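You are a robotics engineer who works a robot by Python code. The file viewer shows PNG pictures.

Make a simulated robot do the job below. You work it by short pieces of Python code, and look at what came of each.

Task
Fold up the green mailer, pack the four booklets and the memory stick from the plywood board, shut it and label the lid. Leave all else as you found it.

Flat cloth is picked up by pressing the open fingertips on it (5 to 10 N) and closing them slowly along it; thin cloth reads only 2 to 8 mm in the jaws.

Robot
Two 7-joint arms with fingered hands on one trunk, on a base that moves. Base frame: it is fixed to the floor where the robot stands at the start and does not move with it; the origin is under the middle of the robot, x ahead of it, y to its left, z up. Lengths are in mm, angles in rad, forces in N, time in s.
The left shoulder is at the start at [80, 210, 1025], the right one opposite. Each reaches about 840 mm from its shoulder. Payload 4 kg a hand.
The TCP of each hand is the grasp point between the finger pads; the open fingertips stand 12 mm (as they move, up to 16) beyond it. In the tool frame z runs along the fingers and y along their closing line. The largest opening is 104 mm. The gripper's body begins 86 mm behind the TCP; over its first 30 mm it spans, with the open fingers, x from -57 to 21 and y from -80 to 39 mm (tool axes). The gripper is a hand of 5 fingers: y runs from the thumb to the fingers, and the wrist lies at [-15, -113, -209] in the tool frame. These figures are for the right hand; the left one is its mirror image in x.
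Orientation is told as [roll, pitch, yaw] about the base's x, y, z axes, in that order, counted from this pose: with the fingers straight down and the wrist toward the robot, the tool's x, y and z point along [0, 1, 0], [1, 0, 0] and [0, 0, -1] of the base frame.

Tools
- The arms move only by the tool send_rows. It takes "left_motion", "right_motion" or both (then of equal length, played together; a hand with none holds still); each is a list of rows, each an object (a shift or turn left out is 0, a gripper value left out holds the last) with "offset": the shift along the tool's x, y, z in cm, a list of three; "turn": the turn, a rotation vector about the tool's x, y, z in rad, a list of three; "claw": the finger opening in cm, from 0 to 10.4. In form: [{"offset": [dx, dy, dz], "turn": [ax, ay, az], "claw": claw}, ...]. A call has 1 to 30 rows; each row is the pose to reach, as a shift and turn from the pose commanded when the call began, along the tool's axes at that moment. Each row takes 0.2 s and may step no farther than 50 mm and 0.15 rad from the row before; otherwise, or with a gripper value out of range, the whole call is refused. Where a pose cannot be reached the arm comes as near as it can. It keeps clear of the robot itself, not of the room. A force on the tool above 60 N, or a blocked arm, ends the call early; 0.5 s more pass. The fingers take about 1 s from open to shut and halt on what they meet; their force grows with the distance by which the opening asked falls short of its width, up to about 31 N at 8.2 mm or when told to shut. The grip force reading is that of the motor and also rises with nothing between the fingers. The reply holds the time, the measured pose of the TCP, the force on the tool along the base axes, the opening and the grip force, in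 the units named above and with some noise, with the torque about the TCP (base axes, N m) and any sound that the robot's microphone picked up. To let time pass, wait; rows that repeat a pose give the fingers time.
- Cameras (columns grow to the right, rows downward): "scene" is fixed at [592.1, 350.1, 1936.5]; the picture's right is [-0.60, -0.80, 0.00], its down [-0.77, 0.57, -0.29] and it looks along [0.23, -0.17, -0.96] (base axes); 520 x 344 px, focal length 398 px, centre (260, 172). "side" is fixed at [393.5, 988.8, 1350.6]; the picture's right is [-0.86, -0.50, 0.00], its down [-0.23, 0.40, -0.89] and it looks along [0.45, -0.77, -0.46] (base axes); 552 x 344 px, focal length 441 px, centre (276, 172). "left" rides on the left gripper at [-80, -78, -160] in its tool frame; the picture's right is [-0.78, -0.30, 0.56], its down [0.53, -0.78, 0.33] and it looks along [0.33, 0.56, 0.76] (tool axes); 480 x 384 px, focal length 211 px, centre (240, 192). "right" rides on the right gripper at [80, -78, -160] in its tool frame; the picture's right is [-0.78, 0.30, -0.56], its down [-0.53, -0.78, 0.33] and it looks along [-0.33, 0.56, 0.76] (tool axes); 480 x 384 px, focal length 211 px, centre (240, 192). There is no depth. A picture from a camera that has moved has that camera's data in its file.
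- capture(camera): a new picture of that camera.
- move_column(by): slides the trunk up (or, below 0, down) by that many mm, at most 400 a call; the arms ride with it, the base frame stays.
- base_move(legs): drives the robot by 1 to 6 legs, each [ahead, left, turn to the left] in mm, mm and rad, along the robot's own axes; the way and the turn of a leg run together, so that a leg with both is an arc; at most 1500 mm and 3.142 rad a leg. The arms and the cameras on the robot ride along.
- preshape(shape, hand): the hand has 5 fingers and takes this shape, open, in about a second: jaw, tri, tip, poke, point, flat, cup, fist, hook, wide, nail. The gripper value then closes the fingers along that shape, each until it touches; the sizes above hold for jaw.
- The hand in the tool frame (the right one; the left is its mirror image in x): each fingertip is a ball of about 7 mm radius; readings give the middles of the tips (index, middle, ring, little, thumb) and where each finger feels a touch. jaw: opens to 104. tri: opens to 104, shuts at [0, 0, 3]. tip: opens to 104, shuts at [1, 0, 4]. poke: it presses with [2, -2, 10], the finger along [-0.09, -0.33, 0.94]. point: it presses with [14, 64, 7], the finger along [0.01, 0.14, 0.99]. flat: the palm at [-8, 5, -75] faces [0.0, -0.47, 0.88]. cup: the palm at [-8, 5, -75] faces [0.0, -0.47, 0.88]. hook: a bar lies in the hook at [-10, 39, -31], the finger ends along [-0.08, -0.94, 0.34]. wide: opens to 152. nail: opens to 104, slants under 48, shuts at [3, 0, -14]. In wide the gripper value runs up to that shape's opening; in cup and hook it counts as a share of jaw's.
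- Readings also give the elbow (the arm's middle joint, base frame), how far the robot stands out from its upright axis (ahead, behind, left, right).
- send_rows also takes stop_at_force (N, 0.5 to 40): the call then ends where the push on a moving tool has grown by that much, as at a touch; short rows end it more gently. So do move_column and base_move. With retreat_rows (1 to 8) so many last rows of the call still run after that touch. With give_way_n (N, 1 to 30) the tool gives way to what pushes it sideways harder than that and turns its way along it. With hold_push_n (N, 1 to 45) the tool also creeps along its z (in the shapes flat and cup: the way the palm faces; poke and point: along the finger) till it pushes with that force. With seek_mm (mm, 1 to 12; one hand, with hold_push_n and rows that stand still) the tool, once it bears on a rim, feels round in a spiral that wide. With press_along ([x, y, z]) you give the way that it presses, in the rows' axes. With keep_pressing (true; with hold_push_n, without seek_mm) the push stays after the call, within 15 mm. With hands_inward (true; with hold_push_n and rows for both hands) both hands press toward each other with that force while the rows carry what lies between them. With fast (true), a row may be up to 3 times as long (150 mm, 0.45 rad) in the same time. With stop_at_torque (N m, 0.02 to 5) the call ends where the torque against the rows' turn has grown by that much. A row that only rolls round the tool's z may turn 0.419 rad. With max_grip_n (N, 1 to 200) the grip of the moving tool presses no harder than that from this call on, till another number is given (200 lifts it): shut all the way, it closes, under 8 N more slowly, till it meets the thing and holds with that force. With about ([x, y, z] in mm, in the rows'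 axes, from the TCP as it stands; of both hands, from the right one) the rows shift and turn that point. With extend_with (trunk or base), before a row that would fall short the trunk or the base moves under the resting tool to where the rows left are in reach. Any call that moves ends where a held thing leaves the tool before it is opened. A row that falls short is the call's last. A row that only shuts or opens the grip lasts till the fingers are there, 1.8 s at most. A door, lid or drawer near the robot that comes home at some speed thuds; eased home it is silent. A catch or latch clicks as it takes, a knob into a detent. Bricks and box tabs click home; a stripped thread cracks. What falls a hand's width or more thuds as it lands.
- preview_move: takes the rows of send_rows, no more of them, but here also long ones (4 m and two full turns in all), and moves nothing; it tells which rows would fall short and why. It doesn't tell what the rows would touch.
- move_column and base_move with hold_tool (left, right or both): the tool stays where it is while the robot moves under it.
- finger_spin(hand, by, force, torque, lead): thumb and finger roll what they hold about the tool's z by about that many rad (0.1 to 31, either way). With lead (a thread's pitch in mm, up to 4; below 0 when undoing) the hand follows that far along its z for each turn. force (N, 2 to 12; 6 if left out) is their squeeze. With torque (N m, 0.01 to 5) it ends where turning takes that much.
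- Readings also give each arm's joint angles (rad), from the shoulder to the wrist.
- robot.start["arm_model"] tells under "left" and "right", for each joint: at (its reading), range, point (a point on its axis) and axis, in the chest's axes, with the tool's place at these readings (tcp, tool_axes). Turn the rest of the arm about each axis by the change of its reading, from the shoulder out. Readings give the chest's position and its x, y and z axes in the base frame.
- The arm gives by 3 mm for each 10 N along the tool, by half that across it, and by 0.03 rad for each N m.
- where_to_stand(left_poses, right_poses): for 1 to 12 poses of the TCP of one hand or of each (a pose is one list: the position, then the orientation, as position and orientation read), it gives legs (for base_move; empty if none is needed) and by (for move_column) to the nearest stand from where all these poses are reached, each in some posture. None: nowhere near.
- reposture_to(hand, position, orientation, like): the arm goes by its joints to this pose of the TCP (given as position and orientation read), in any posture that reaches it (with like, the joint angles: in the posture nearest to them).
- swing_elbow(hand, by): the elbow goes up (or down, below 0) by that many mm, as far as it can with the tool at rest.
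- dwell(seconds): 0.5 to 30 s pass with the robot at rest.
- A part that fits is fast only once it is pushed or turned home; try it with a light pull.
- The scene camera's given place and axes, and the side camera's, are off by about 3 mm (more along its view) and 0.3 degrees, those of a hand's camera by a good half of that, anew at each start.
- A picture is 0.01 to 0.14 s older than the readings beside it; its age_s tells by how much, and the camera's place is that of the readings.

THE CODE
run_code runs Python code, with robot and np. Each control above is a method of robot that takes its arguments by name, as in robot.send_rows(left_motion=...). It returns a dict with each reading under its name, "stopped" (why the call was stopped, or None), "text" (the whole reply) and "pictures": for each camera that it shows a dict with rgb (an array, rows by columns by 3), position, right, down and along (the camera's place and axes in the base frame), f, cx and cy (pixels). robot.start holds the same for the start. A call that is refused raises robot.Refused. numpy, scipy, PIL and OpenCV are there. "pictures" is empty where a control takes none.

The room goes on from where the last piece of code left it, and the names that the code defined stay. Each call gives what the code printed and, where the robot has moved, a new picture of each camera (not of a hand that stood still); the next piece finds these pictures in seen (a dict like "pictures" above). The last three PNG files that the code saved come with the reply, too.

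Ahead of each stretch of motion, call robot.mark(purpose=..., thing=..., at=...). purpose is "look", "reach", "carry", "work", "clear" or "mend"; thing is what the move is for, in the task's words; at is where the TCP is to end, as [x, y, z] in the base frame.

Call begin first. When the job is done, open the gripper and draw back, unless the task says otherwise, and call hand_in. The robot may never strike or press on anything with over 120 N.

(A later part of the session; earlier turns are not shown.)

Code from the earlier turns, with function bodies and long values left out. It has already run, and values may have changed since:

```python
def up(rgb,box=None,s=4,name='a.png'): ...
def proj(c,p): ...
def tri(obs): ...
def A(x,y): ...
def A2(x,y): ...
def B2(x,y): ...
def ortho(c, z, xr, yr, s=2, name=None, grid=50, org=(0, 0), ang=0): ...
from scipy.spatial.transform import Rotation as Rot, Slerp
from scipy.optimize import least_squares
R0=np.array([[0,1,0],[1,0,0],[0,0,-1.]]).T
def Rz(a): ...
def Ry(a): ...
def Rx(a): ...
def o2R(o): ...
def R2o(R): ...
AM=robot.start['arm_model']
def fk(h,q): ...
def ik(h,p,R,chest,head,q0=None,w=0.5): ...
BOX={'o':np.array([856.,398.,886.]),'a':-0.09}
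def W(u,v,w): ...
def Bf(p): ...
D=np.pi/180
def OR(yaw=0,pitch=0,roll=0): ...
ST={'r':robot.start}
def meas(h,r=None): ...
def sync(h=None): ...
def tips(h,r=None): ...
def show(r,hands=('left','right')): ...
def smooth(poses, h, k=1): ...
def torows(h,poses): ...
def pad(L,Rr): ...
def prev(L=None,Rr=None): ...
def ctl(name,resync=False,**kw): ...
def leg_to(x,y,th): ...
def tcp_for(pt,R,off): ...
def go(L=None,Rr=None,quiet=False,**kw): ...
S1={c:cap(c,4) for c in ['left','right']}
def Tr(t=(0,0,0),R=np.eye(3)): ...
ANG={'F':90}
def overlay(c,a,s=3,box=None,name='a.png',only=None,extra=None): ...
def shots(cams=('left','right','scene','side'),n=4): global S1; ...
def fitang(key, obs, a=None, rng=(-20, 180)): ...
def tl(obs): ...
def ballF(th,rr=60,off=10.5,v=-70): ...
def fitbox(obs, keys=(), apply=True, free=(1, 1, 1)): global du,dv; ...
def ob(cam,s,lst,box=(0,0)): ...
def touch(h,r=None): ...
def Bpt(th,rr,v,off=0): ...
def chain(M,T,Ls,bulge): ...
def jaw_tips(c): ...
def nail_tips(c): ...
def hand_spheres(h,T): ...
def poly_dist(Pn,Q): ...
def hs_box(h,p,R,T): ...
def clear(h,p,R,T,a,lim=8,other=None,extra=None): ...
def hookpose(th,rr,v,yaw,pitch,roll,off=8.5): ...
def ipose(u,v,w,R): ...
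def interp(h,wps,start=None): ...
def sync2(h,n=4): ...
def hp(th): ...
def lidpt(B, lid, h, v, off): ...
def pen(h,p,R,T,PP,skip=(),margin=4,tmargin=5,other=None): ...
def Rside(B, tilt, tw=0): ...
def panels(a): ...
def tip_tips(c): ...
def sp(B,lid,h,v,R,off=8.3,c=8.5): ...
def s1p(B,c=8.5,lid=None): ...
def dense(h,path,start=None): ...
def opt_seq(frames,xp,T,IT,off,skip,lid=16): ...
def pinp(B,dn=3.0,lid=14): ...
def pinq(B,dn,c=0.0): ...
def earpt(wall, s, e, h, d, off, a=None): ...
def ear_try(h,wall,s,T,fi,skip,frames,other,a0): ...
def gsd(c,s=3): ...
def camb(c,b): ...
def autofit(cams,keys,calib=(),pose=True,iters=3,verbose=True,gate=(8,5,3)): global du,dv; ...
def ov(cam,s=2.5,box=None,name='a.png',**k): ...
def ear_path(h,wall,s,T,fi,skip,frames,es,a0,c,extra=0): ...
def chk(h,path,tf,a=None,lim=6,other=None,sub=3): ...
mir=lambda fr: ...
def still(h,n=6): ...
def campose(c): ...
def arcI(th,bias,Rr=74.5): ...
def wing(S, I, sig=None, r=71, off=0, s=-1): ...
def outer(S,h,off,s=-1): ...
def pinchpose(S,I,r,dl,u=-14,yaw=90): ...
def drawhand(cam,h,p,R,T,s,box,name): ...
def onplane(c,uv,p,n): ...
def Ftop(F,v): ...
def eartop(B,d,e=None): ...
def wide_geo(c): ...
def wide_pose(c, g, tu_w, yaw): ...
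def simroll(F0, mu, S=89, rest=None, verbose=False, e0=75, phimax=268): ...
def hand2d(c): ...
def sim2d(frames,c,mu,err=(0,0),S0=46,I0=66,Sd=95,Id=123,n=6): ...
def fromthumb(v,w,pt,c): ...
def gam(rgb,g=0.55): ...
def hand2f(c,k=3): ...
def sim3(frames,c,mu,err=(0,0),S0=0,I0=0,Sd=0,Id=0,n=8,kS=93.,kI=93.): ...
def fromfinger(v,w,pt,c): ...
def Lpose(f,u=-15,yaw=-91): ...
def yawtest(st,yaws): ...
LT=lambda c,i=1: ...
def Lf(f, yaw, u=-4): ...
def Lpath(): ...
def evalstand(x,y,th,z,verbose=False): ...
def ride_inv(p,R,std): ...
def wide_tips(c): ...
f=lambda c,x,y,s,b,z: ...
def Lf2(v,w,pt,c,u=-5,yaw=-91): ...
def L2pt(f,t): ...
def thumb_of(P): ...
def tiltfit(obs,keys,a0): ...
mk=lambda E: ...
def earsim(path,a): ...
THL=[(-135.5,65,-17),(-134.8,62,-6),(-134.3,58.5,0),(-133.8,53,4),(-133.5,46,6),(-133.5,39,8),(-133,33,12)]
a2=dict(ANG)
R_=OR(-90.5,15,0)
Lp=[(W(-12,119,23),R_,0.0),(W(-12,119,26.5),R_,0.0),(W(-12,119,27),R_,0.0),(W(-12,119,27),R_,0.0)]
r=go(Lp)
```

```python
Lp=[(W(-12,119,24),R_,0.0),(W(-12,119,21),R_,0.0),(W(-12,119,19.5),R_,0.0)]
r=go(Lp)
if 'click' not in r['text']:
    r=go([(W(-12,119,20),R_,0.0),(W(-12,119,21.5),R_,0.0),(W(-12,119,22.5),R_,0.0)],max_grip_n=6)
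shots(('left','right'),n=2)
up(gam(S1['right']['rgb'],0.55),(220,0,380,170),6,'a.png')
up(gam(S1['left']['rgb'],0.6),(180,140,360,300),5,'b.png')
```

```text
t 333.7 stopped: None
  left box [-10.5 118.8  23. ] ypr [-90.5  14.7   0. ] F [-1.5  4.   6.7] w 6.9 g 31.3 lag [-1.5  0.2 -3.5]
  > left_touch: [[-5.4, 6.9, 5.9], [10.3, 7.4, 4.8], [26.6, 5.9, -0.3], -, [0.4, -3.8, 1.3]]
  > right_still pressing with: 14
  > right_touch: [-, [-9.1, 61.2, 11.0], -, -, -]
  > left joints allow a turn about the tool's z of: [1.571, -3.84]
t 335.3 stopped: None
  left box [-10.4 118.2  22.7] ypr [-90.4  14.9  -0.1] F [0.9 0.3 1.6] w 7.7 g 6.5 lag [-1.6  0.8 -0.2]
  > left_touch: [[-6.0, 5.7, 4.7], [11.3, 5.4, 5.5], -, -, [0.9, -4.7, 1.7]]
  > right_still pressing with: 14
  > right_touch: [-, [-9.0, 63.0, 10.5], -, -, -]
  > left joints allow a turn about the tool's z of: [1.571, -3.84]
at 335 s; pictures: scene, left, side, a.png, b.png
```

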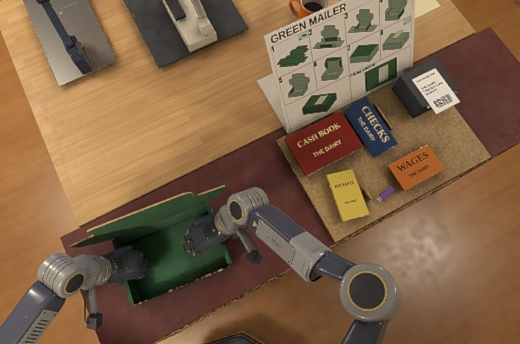

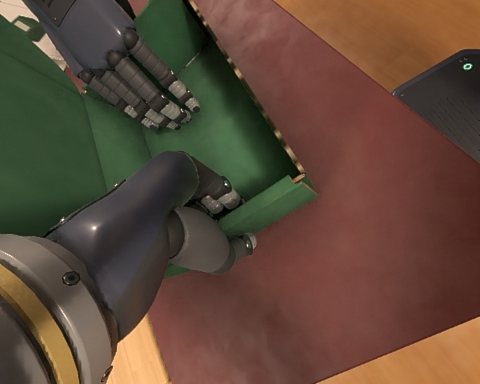

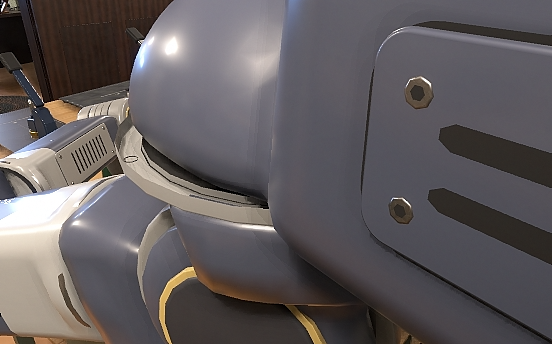

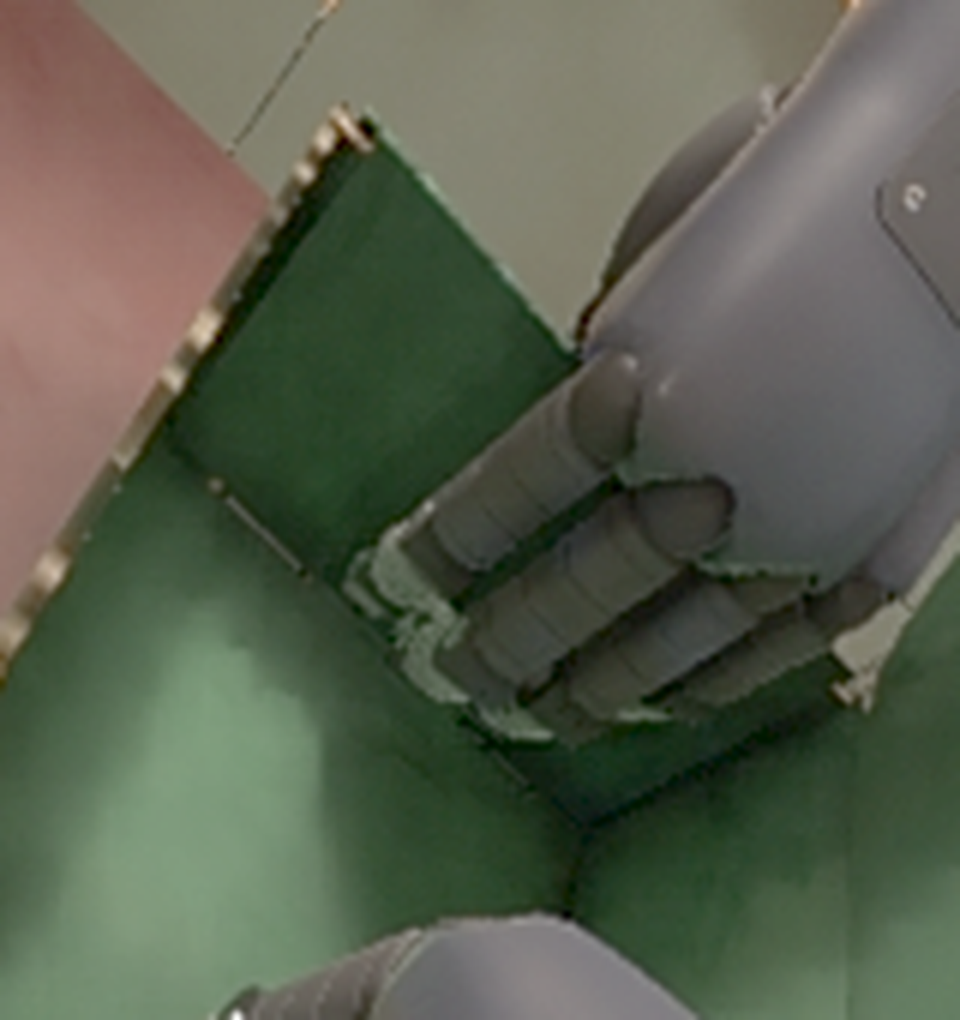

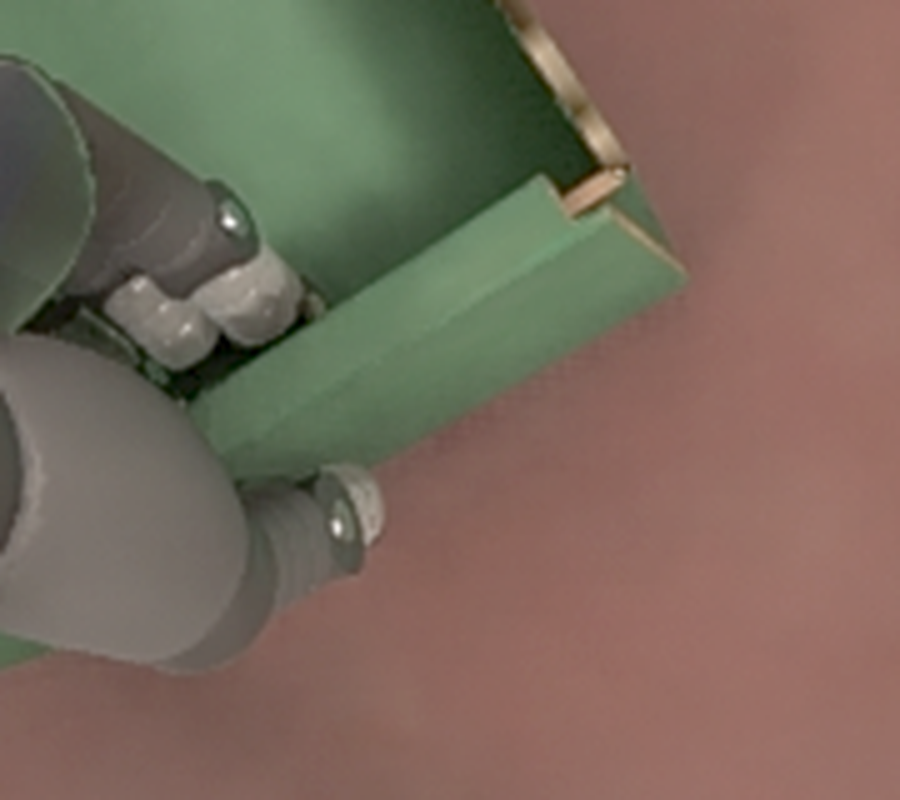

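```python
R2=OR(-90.5,17,0)
r=go([(W(-12,119,19),R_,0.0),(W(-12,119,16),R2,0.0),(W(-12,119,14),R2,0.0)])
print([Bf(t) for t in tips('left')])
shots(('left','right'),n=2)
up(gam(S1['right']['rgb'],0.55),(220,0,380,170),6,'a.png')
up(gam(S1['left']['rgb'],0.6),(180,140,360,300),5,'b.png')
```

```text
t 336.3 stopped: None
  left box [-10.  116.1  17.5] ypr [-90.4  16.6   0.5] F [ 0.1 -1.1  9.9] w 8.6 g 5.2 lag [-2.   2.9 -3.5]
  > left_touch: [[-6.1, 4.9, 5.0], [10.7, 3.8, 4.8], -, -, [1.1, -5.8, 0.4]]
  > right_still pressing with: 14
  > right_touch: [-, [-9.4, 62.7, 12.1], -, -, -]
  > left joints allow a turn about the tool's z of: [1.396, -3.665]
  > heard: click, click
[array([-15.8, 107.6,  10.6]), array([  0.7, 107.2,  11.5]), array([ 18.7, 104.7,  14.6]), array([ 31.1, 106. ,  27.2]), array([ -9.2, 128.8,  17.8])]
at 336 s; pictures: scene, left, side, a.png, b.png
```

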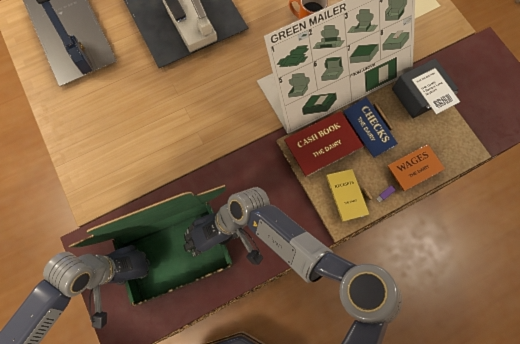

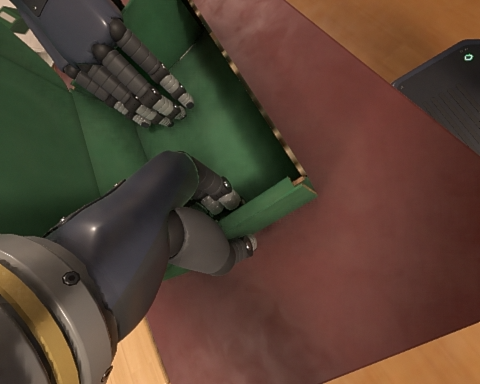

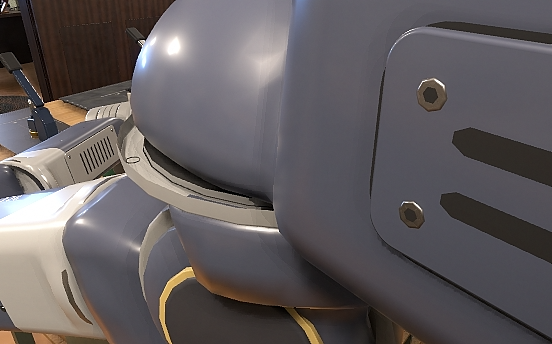

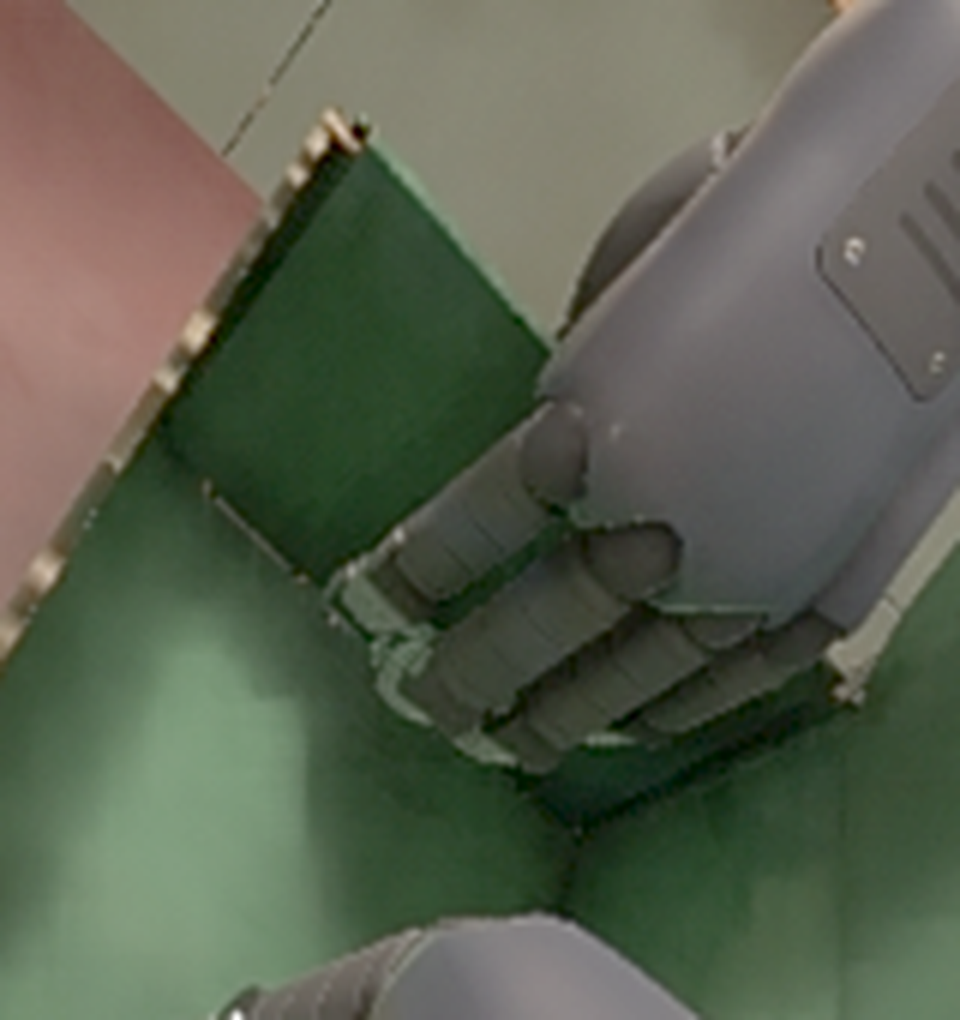

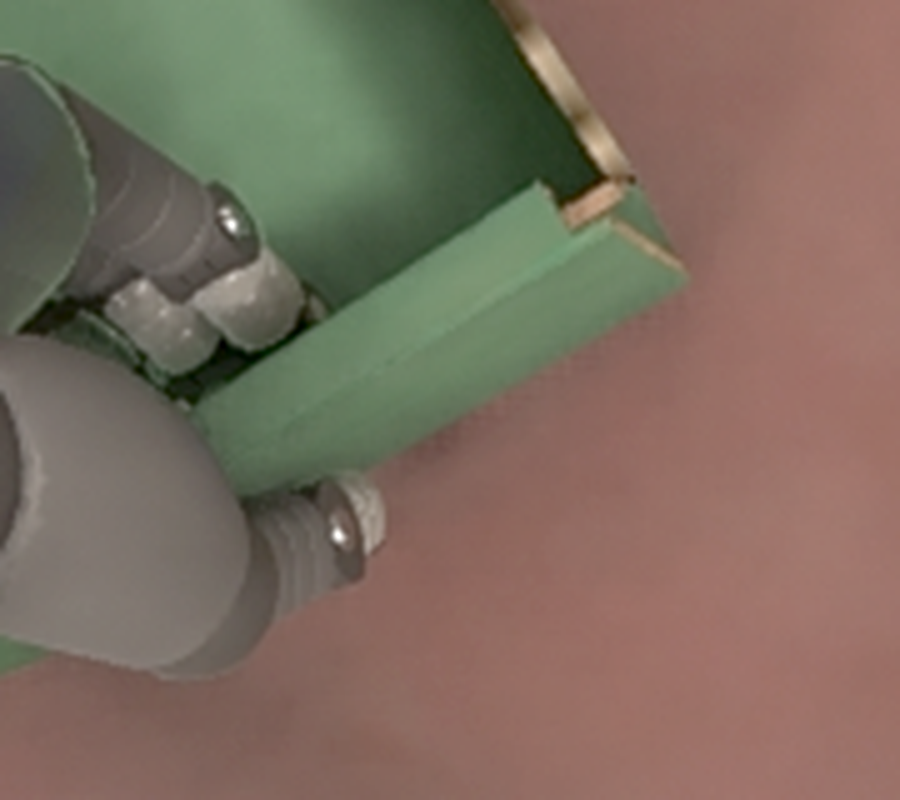

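```python
def ORw(yaw=0,pitch=0,roll=0): return Rz(yaw*D)@Ry(pitch*D)@Rx(roll*D)@R0
def Wb(b,u,v,w): return np.array([b[0],b[1],881.])+Rz(b[2])@np.array([u,v,w],float)
seedsR=[np.array(q) for q in ([0.086,1.895,-0.944,1.34,1.082,-2.0,1.049],[0.6,1.6,-2.0,1.17,-0.74,1.0,1.7],[0.5,1.0,-1.0,1.4,0.2,-1.5,0.5],[0.9,1.0,-1.2,1.5,1.8,-1.3,-1.0])]
def bestik(h,p,R,st):
    ch=np.array([st[0],st[1],st[3]]); o=[ik(h,p,R,ch,st[2],q) for q in seedsR]
    return o
def table(st,b):
    ya=b[2]/D
    P={'red':('right',(802,-24,912),ORw(-9)),'orange':('right',(603,-181,905),ORw(-9)),'blue':('right',(762,-160,908),ORw(81)),'yellow':('right',(655,16,908),ORw(69)),'stick':('right',(590,-72,905),ORw(-15)),
       'box0':('right',Wb(b,0,0,12),ORw(ya)),'box0hi':('right',Wb(b,0,0,110),ORw(ya)),'box90':('right',Wb(b,0,0,40),ORw(ya+90)),'label':('right',(680,-337,968),ORw(-8,-70)),'lay':('right',Wb(b,-50,0,95),ORw(ya,-60)),
       'flapR':('right',Wb(b,110,-170,195),ORw(ya+65,-30)),'flapL':('left',Wb(b,110,170,195),ORw(ya-65,-30)),'flapR2':('right',Wb(b,-50,-135,100),ORw(ya+65,-30)),'flapL2':('left',Wb(b,-50,135,100),ORw(ya-65,-30)),
       'tuckL':('left',Wb(b,-110,0,150),ORw(ya,-45)),'tuckR':('right',Wb(b,-110,0,150),ORw(ya,-45))}
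    print(st,b)
    for k,(h,p,R) in P.items():
        o=bestik(h,np.array(p,float),R,st); print('  ',k,[(round(e),round(m,2),round(q[5],1)) for q,e,m in o])
table((270,300,-0.155,1224),(745,345,-0.155))
table((255,240,-0.155,1180),(745,335,-0.12))
```

```text
(270, 300, -0.155, 1224) (745, 345, -0.155)
   red [(0, np.float64(0.81), np.float64(-1.2)), (0, np.float64(0.76), np.float64(-0.9)), (0, np.float64(0.78), np.float64(-1.2)), (0, np.float64(0.81), np.float64(-1.2))]
   orange [(0, np.float64(0.37), np.float64(-1.6)), (0, np.float64(0.16), np.float64(-0.5)), (0, np.float64(0.37), np.float64(-1.6)), (0, np.float64(0.37), np.float64(-1.6))]
   blue [(0, np.float64(0.33), np.float64(-1.7)), (0, np.float64(0.38), np.float64(1.6)), (0, np.float64(0.33), np.float64(-1.7)), (0, np.float64(0.33), np.float64(-1.7))]
   yellow [(0, np.float64(0.64), np.float64(-1.3)), (0, np.float64(0.66), np.float64(1.0)), (0, np.float64(0.64), np.float64(-1.3)), (0, np.float64(0.64), np.float64(-1.3))]
   stick [(0, np.float64(0.28), np.float64(-0.8)), (0, np.float64(0.28), np.float64(-0.8)), (0, np.float64(0.37), np.float64(-1.6)), (0, np.float64(0.37), np.float64(-1.6))]
   box0 [(0, np.float64(0.51), np.float64(-1.5)), (0, np.float64(0.52), np.float64(-1.5)), (0, np.float64(0.51), np.float64(-1.5)), (0, np.float64(0.41), np.float64(-1.6))]
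   box0hi [(0, np.float64(0.46), np.float64(-1.6)), (0, np.float64(0.46), np.float64(-1.6)), (0, np.float64(0.46), np.float64(-1.6)), (0, np.float64(0.46), np.float64(-1.6))]
   box90 [(0, np.float64(0.86), np.float64(-1.2)), (0, np.float64(0.44), np.float64(1.0)), (0, np.float64(0.86), np.float64(-1.2)), (0, np.float64(0.86), np.float64(-1.2))]
   label [(0, np.float64(0.75), np.float64(-1.2)), (0, np.float64(0.16), np.float64(0.9)), (0, np.float64(0.76), np.float64(-1.2)), (0, np.float64(0.69), np.float64(-1.3))]
   lay [(0, np.float64(0.52), np.float64(-1.5)), (0, np.float64(0.65), np.float64(-1.4)), (0, np.float64(0.6), np.float64(-1.4)), (0, np.float64(0.6), np.float64(0.8))]
   flapR [(0, np.float64(0.91), np.float64(-1.1)), (0, np.float64(0.66), np.float64(0.6)), (0, np.float64(0.9), np.float64(-1.1)), (0, np.float64(0.91), np.float64(-1.1))]
   flapL [(0, np.float64(0.51), np.float64(-1.5)), (0, np.float64(0.72), np.float64(1.3)), (0, np.float64(0.51), np.float64(-1.5)), (0, np.float64(0.51), np.float64(-1.5))]
   flapR2 [(0, np.float64(0.56), np.float64(-1.3)), (0, np.float64(0.51), np.float64(0.0)), (0, np.float64(0.56), np.float64(-1.3)), (0, np.float64(0.56), np.float64(-1.3))]
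   flapL2 [(0, np.float64(0.38), np.float64(-1.6)), (0, np.float64(0.29), np.float64(0.9)), (0, np.float64(0.38), np.float64(-1.6)), (0, np.float64(0.38), np.float64(-1.6))]
   tuckL [(0, np.float64(0.0), np.float64(-1.8)), (0, np.float64(0.0), np.float64(-1.8)), (0, np.float64(0.0), np.float64(-1.8)), (0, np.float64(0.08), np.float64(-0.8))]
   tuckR [(0, np.float64(0.0), np.float64(-2.0)), (0, np.float64(0.53), np.float64(-1.0)), (0, np.float64(0.41), np.float64(-1.6)), (0, np.float64(0.53), np.float64(-1.0))]
(255, 240, -0.155, 1180) (745, 335, -0.12)
   red [(0, np.float64(0.75), np.float64(-1.3)), (0, np.float64(0.56), np.float64(-1.0)), (0, np.float64(0.65), np.float64(-1.4)), (0, np.float64(0.75), np.float64(-1.3))]
   orange [(0, np.float64(0.29), np.float64(-1.7)), (0, np.float64(0.19), np.float64(-0.9)), (0, np.float64(0.29), np.float64(-1.7)), (0, np.float64(0.29), np.float64(-1.7))]
   blue [(0, np.float64(0.38), np.float64(-1.6)), (0, np.float64(0.47), np.float64(1.5)), (0, np.float64(0.38), np.float64(-1.6)), (0, np.float64(0.38), np.float64(-1.6))]
   yellow [(0, np.float64(0.68), np.float64(-1.3)), (0, np.float64(0.66), np.float64(1.1)), (0, np.float64(0.75), np.float64(-1.3)), (0, np.float64(0.75), np.float64(-1.3))]
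   stick [(0, np.float64(0.25), np.float64(-1.2)), (0, np.float64(0.25), np.float64(-1.2)), (0, np.float64(0.25), np.float64(-1.8)), (0, np.float64(0.25), np.float64(-1.8))]
   box0 [(0, np.float64(0.52), np.float64(-1.5)), (0, np.float64(0.53), np.float64(-1.5)), (0, np.float64(0.52), np.float64(-1.5)), (0, np.float64(0.52), np.float64(-1.5))]
   box0hi [(0, np.float64(0.43), np.float64(-1.6)), (0, np.float64(0.43), np.float64(-1.6)), (0, np.float64(0.4), np.float64(-1.6)), (0, np.float64(0.43), np.float64(-1.6))]
   box90 [(0, np.float64(0.81), np.float64(-1.2)), (0, np.float64(0.45), np.float64(1.0)), (0, np.float64(0.81), np.float64(-1.2)), (0, np.float64(0.81), np.float64(-1.2))]
   label [(0, np.float64(0.82), np.float64(-1.0)), (0, np.float64(0.17), np.float64(0.9)), (0, np.float64(0.87), np.float64(-1.1)), (0, np.float64(0.84), np.float64(-1.2))]
   lay [(0, np.float64(0.41), np.float64(-1.6)), (0, np.float64(0.53), np.float64(-1.5)), (0, np.float64(0.5), np.float64(-1.5)), (0, np.float64(0.45), np.float64(0.8))]
   flapR [(0, np.float64(0.91), np.float64(-1.1)), (0, np.float64(0.57), np.float64(0.6)), (0, np.float64(0.91), np.float64(-1.1)), (0, np.float64(0.91), np.float64(-1.1))]
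   flapL [(0, np.float64(0.41), np.float64(-1.6)), (0, np.float64(0.59), np.float64(1.4)), (0, np.float64(0.41), np.float64(-1.6)), (0, np.float64(0.41), np.float64(-1.6))]
   flapR2 [(0, np.float64(0.59), np.float64(-1.0)), (0, np.float64(0.59), np.float64(-0.3)), (0, np.float64(0.59), np.float64(-1.0)), (0, np.float64(0.59), np.float64(-1.0))]
   flapL2 [(0, np.float64(0.37), np.float64(-1.6)), (0, np.float64(0.22), np.float64(1.1)), (0, np.float64(0.37), np.float64(-1.6)), (0, np.float64(0.37), np.float64(-1.6))]
   tuckL [(21, np.float64(0.0), np.float64(-1.7)), (21, np.float64(0.0), np.float64(-1.7)), (21, np.float64(0.0), np.float64(-1.7)), (21, np.float64(0.0), np.float64(-0.2))]
   tuckR [(0, np.float64(0.0), np.float64(-2.0)), (0, np.float64(0.0), np.float64(-2.0)), (0, np.float64(0.35), np.float64(-1.7)), (0, np.float64(0.36), np.float64(-1.0))]
at 336 s; pictures: none, as the robot has not moved
```

```python
shots(('left','right','scene'),n=3)
ANG.update(SL=90,IL=180,eFL=90,eBL=90)
autofit(['left','right','scene'],['F','B','lid'],(),1,gate=(6,4,3))
b0=(BOX['o'][0],BOX['o'][1],BOX['a']); b1=(765,345,-0.155)
STD=(270,292,-0.155)
pL,RL=meas('left'); pL=pL+[0,0,1.5]
def carry(b,p,R): M=Rz(b[2]-b0[2]); return np.array([b[0],b[1],881])+M@(p-np.array([b0[0],b0[1],881])),M@R
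Lp=[(pL-[0,0,1.5],RL,0),(pL,RL,0),(pL,RL,0)]
for s in (0.1,0.3,0.55,0.8,0.95,1): Lp.append((*carry(np.array(b0)+(np.array(b1)-b0)*s,pL,RL),0))
pe,Re=Lp[-1][:2]; ya=b1[2]/D
Lp+=[(pe+[0,0,1],Re,1.8),(pe+[0,0,12],Re,3.4),(Wb(b1,-11,121,62),ORw(ya-89,9),4.4),(Wb(b1,-13,128,100),ORw(ya-85,2),4.4),(Wb(b1,-18,165,128),ORw(ya-79,-5),4),(Wb(b1,-22,205,146),ORw(ya-73,-11),3.4),(Wb(b1,-25,240,155),ORw(ya-68,-17),3)]
pR,RR=meas('right'); rideR=ride_inv(np.array([715,-10,1020.]),ORw(-9,0),STD); print(rideR[0])
Rp=interp('right',[(pR+[0,0,25],RR,10.4,1),(pR+[-3,0,68],RR,10.4,1),(pR+[-15,-3,102],Rz(-8*D)@RR,10.4,1),(rideR[0],rideR[1],10.4,12)])
Lp=dense('left',Lp); print(len(Lp),len(Rp))
Lq,Rq=pad(Lp,Rp)
bs=[b0]*3+[np.array(b0)+(np.array(b1)-b0)*s for s in (0.1,0.3,0.55,0.8,0.95,1)]+[b1]*30
for i,(l,r_) in enumerate(zip(Lq,Rq)):
    BOX['o']=np.array([bs[i][0],bs[i][1],881.]); BOX['a']=bs[i][2]
    print(i,'L',{k:v for k,v in clear('left',l[0],l[1],jaw_tips(max(l[2],0.8)),ANG,6).items()} if i>8 else '','R',clear('right',r_[0],r_[1],jaw_tips(10.4),ANG,12,('left',l[0],l[1],jaw_tips(max(l[2],.8)))))
BOX['o']=np.array([b0[0],b0[1],881.]); BOX['a']=b0[2]
r=prev(Lp,Rp)
```

```text
[804.6 459.9 881. ] -0.2498 {'F': 86.0, 'B': 89.0, 'lid': 7.8} {'left': 139, 'right': 140, 'scene': 233} med 0.75 {}
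[ 700.5  304.1 1020. ]
18 15
0 L  R {}
1 L  R {}
2 L  R {}
3 L  R {}
4 L  R {}
5 L  R {}
6 L  R {}
7 L  R {}
8 L  R {}
9 L {'idx3/base': 2, 'mid3/base': 2, 'th1/SL': 3, 'idx3/IL': 3, 'mid3/IL': 3, 'th3/SL': 4, 'ring3/IL': 5, 'ring3/base': 6} R {}
10 L {} R {}
11 L {} R {}
12 L {} R {}
13 L {} R {}
14 L {} R {}
15 L {} R {}
16 L {} R {}
17 L {} R {}
right hand would fall short: row 14, 15, 16, 17, 18 (row 14: joint 5, 7 at its end (1 is at the shoulder); short by 2.0 mm and 0.052 rad; another posture of the arm reaches the last pose; with extend_with the robot looks for a place from which the rows are in reach)
left fingertips at the last pose, as now bent (base frame): [[774.0, 573.0, 1035.0], [791.0, 577.0, 1036.0], [808.0, 580.0, 1039.0], [819.0, 592.0, 1049.0], [776.0, 596.0, 1029.0]]
right fingertips at the last pose, as now bent (base frame): [[756.0, 290.0, 1015.0], [753.0, 273.0, 1014.0], [747.0, 258.0, 1016.0], [740.0, 243.0, 1036.0], [644.0, 323.0, 1015.0]]
at 336 s; pictures: scene, side
```

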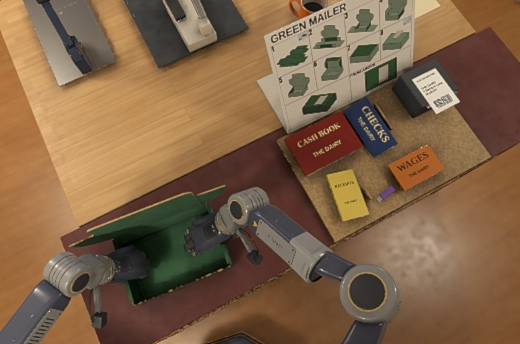

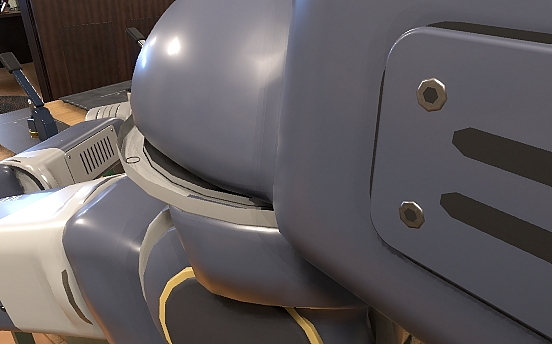

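```python
rideR=ride_inv(np.array([690,-20,1030.]),ORw(45,-10),STD); print(rideR[0])
Rp=interp('right',[(pR+[0,0,25],RR,10.4,1),(pR+[-3,0,68],RR,10.4,1),(pR+[-15,-3,102],Rz(-8*D)@RR,10.4,1),(rideR[0],rideR[1],10.4,8)])
r=prev(Lp,Rp)
qR=np.array(ST['r']['right_joint angles']); ch0=np.array(ST['r']['chest position']); th0=ST['r']['robot x, y, heading'][2]
def iknear(h,p,R,ch,th,q0):
    lo,hi=np.array(AM[h]['range']).T; pl=Rz(-th)@(np.array(p)-ch); Rl=Rz(-th)@R
    f=lambda q:np.r_[fk(h,q)[0]-pl,200*Rot.from_matrix(fk(h,q)[1]@Rl.T).as_rotvec(),1.0*(q-q0)]
    s=least_squares(f,np.clip(q0,lo+.01,hi-.01),bounds=(lo,hi)); return s.x,np.linalg.norm(f(s.x)[:6])
np.set_printoptions(precision=2,suppress=True,linewidth=200)
q=qR
for p,R,c in Rp: q,e=iknear('right',p,R,ch0,th0,q)
print(q,e); ch=np.array([STD[0],STD[1],ch0[2]])
for like in ([0.4,1.5,-1.6,1.3,0.8,-1.0,1.2],[0.3,1.5,-1.9,1.3,0.3,-0.8,1.8],[0.5,1.2,-1.0,1.3,1.0,-1.3,0.6]):
    q1,e=iknear('right',np.array([775,-20,1010.]),ORw(-9),ch,STD[2],np.array(like)); print(q1,round(e,1))
    print([ (ch+Rz(STD[2])@fk('right',q+(q1-q)*s)[0]).round().tolist() for s in np.linspace(0,1,7)])
```

```text
[ 674.   298.9 1030. ]
every row is in reach
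left fingertips at the last pose, as now bent (base frame): [[774.0, 573.0, 1035.0], [791.0, 577.0, 1036.0], [808.0, 580.0, 1039.0], [819.0, 592.0, 1049.0], [776.0, 596.0, 1029.0]]
right fingertips at the last pose, as now bent (base frame): [[718.0, 335.0, 1035.0], [729.0, 322.0, 1034.0], [738.0, 308.0, 1037.0], [742.0, 292.0, 1056.0], [626.0, 265.0, 1015.0]]
[ 1.3   1.89 -1.89  1.78 -0.56  0.62  2.08] 0.0008063978938168099
[ 0.96  1.58 -1.61  1.73  1.08 -1.09  0.91] 0.0
[[689.0, -18.0, 1030.0], [762.0, 10.0, 1081.0], [817.0, 6.0, 1121.0], [849.0, -17.0, 1130.0], [854.0, -38.0, 1105.0], [830.0, -41.0, 1058.0], [775.0, -20.0, 1010.0]]
[ 0.94  1.75 -1.76  1.73  1.18 -0.93  0.99] 0.0
[[689.0, -18.0, 1030.0], [754.0, 9.0, 1075.0], [805.0, 8.0, 1108.0], [838.0, -10.0, 1115.0], [845.0, -28.0, 1094.0], [825.0, -34.0, 1053.0], [775.0, -20.0, 1010.0]]
[ 0.88  1.12 -1.19  1.73  0.76 -1.46  0.62] 0.0
[[689.0, -18.0, 1030.0], [783.0, 21.0, 1102.0], [844.0, 13.0, 1164.0], [875.0, -23.0, 1180.0], [875.0, -54.0, 1144.0], [842.0, -53.0, 1076.0], [775.0, -20.0, 1010.0]]
at 336 s; pictures: scene, side
```

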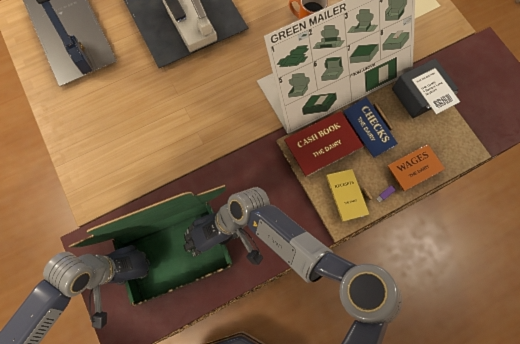

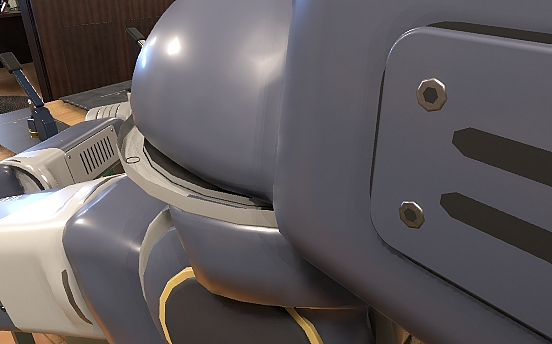

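```python
np.set_printoptions(precision=1,suppress=True,linewidth=200)
robot.mark(purpose='carry',thing='green mailer, beside the board',at=pe.round().tolist())
Lq,Rq=pad(Lp,Rp)
r=go(Lq[:9],Rq[:9])
if not r['stopped']:
    robot.mark(purpose='clear',thing='green mailer',at=Lq[-1][0].round().tolist())
    r=go(Lq[9:],Rq[9:])
BOX['o']=np.array([b1[0],b1[1],881.]); BOX['a']=b1[2]
shots(('left','right','scene'),n=3)
autofit(['left','right','scene'],['F','B','lid'],(),1,gate=(12,6,3))
ov('scene',4,(80,130,330,344),'a.png')
ov('left',3,(150,60,450,384),'b.png')
```

```text
t 339.5 stopped: None
  left box [-31.   -2.   19.7] ypr [-85.1  16.6   0.5] F [-0.6 -0.4  0. ] w 7.5 g 6.0 lag [-1.5 -0.9 -0.7]
  right box [ -70.8 -169.2  140.7] ypr [57.1 -7.  -0.7] F [ 0.6 -1.1  0. ] w 102.9 g 0.0 lag [-1.4  1.3  0.5]
  > left_touch: [[-5.2, 6.0, 4.6], [10.6, 4.8, 5.2], -, -, [1.0, -4.5, 0.9]]
  > left joints allow a turn about the tool's z of: [1.047, -2.269]
  > right joints allow a turn about the tool's z of: [0.0, -3.665]
t 341.9 stopped: None
  left box [-56.8 115.6 153.8] ypr [-62.6 -17.3   0.1] F [ 0.3 -0.5  0.2] w 29.6 g 0.0 lag [-0.7 -0.2  1.2]
  right box [ -85.5 -188.9  145.2] ypr [ 48.7 -10.1   0.2] F [-0.3  0.3 -0.5] w 102.9 g 0.0 lag [-1.1  0.6  3.8]
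  > left joints allow a turn about the tool's z of: [3.142, -2.618]
  > right joints allow a turn about the tool's z of: [0.0, -3.491]
[771.7 343.1 881. ] -0.1182 {'F': 105.0, 'B': 83.1, 'lid': 16.1} {'left': 199, 'right': 132, 'scene': 159} med 0.93 {}
at 342 s; pictures: scene, right, left, side, a.png, b.png
```

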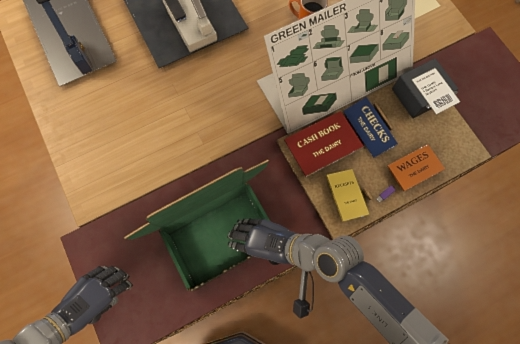

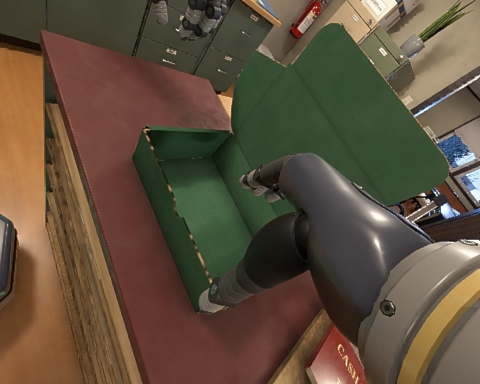

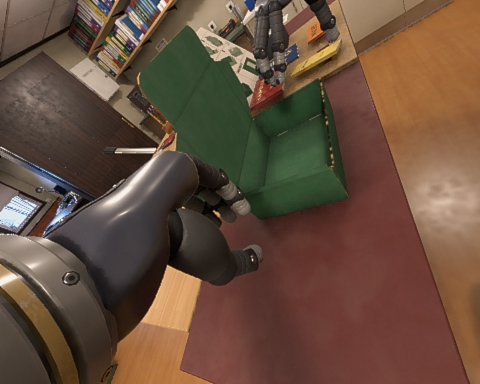

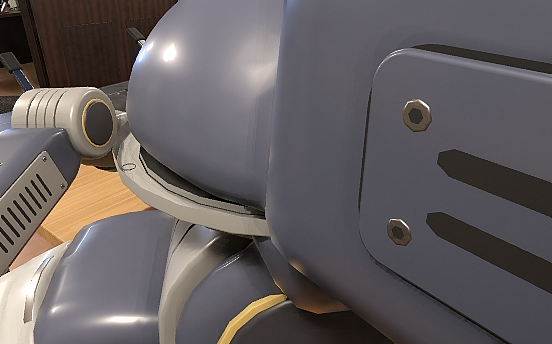

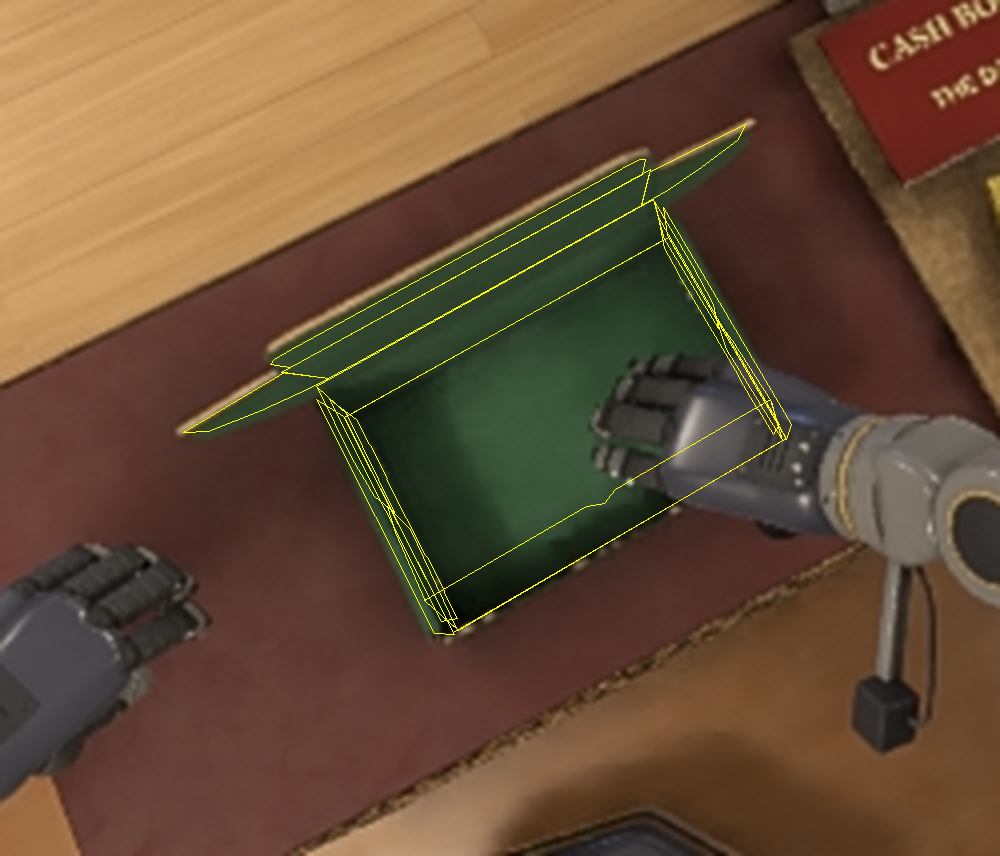

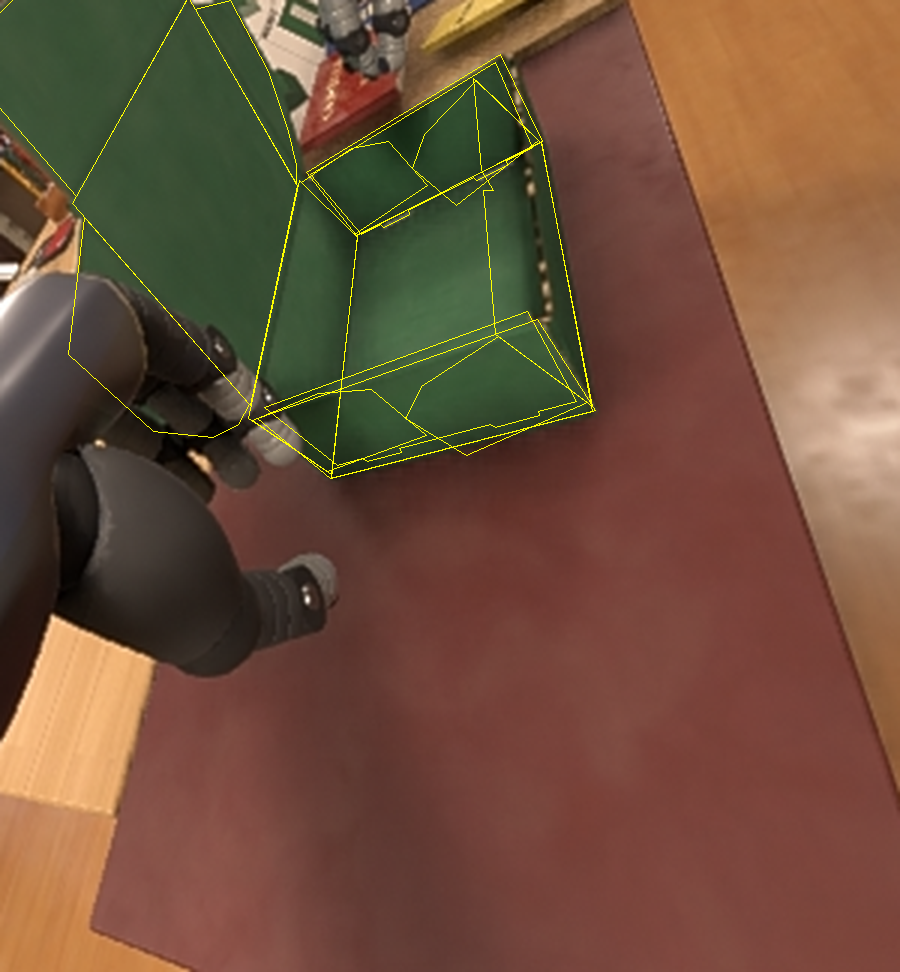

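```python
ANG.update(F=87,B=87,lid=10)
robot.mark(purpose='reach',thing='red booklet',at=[755,-15,1015])
r=ctl('base_move',True,legs=[leg_to(*STD)],hold_tool='left')
print(r['robot x, y, heading'],r['chest position'],r['left_joint angles'],r['right_joint angles'],r['right_position'])
shots(('right','scene','side'),n=4)
up(S1['scene']['rgb'],(260,50,500,250),5,'a.png')
up(S1['side']['rgb'],(280,50,500,200),5,'b.png')
up(S1['right']['rgb'],(0,0,480,384),2.5,'c.png')
```

```text
t 350.9 stopped: None
  left box [-21.6 247.8 154. ] ypr [-70.1 -17.    0.2] F [ 0.  -0.1 -0.4] w 29.6 g 0.1 lag [0. 0. 0.]
  right box [ -36.3 -366.6  146.5] ypr [ 52.2 -10.1   0.1] F [-0.2  0.2 -0.1] w 102.9 g 0.0 lag [0. 0. 0.]
[269.0, 290.3, -0.159] [273.3, 293.5, 1224.4] [1.372, 1.237, -1.178, 1.271, 2.047, -1.588, -1.276] [1.351, 1.702, -1.717, 1.775, -0.876, 0.749, 2.292] [692.4, -16.6, 1027.5]
at 351 s; pictures: scene, right, left, side, a.png, b.png, c.png
```

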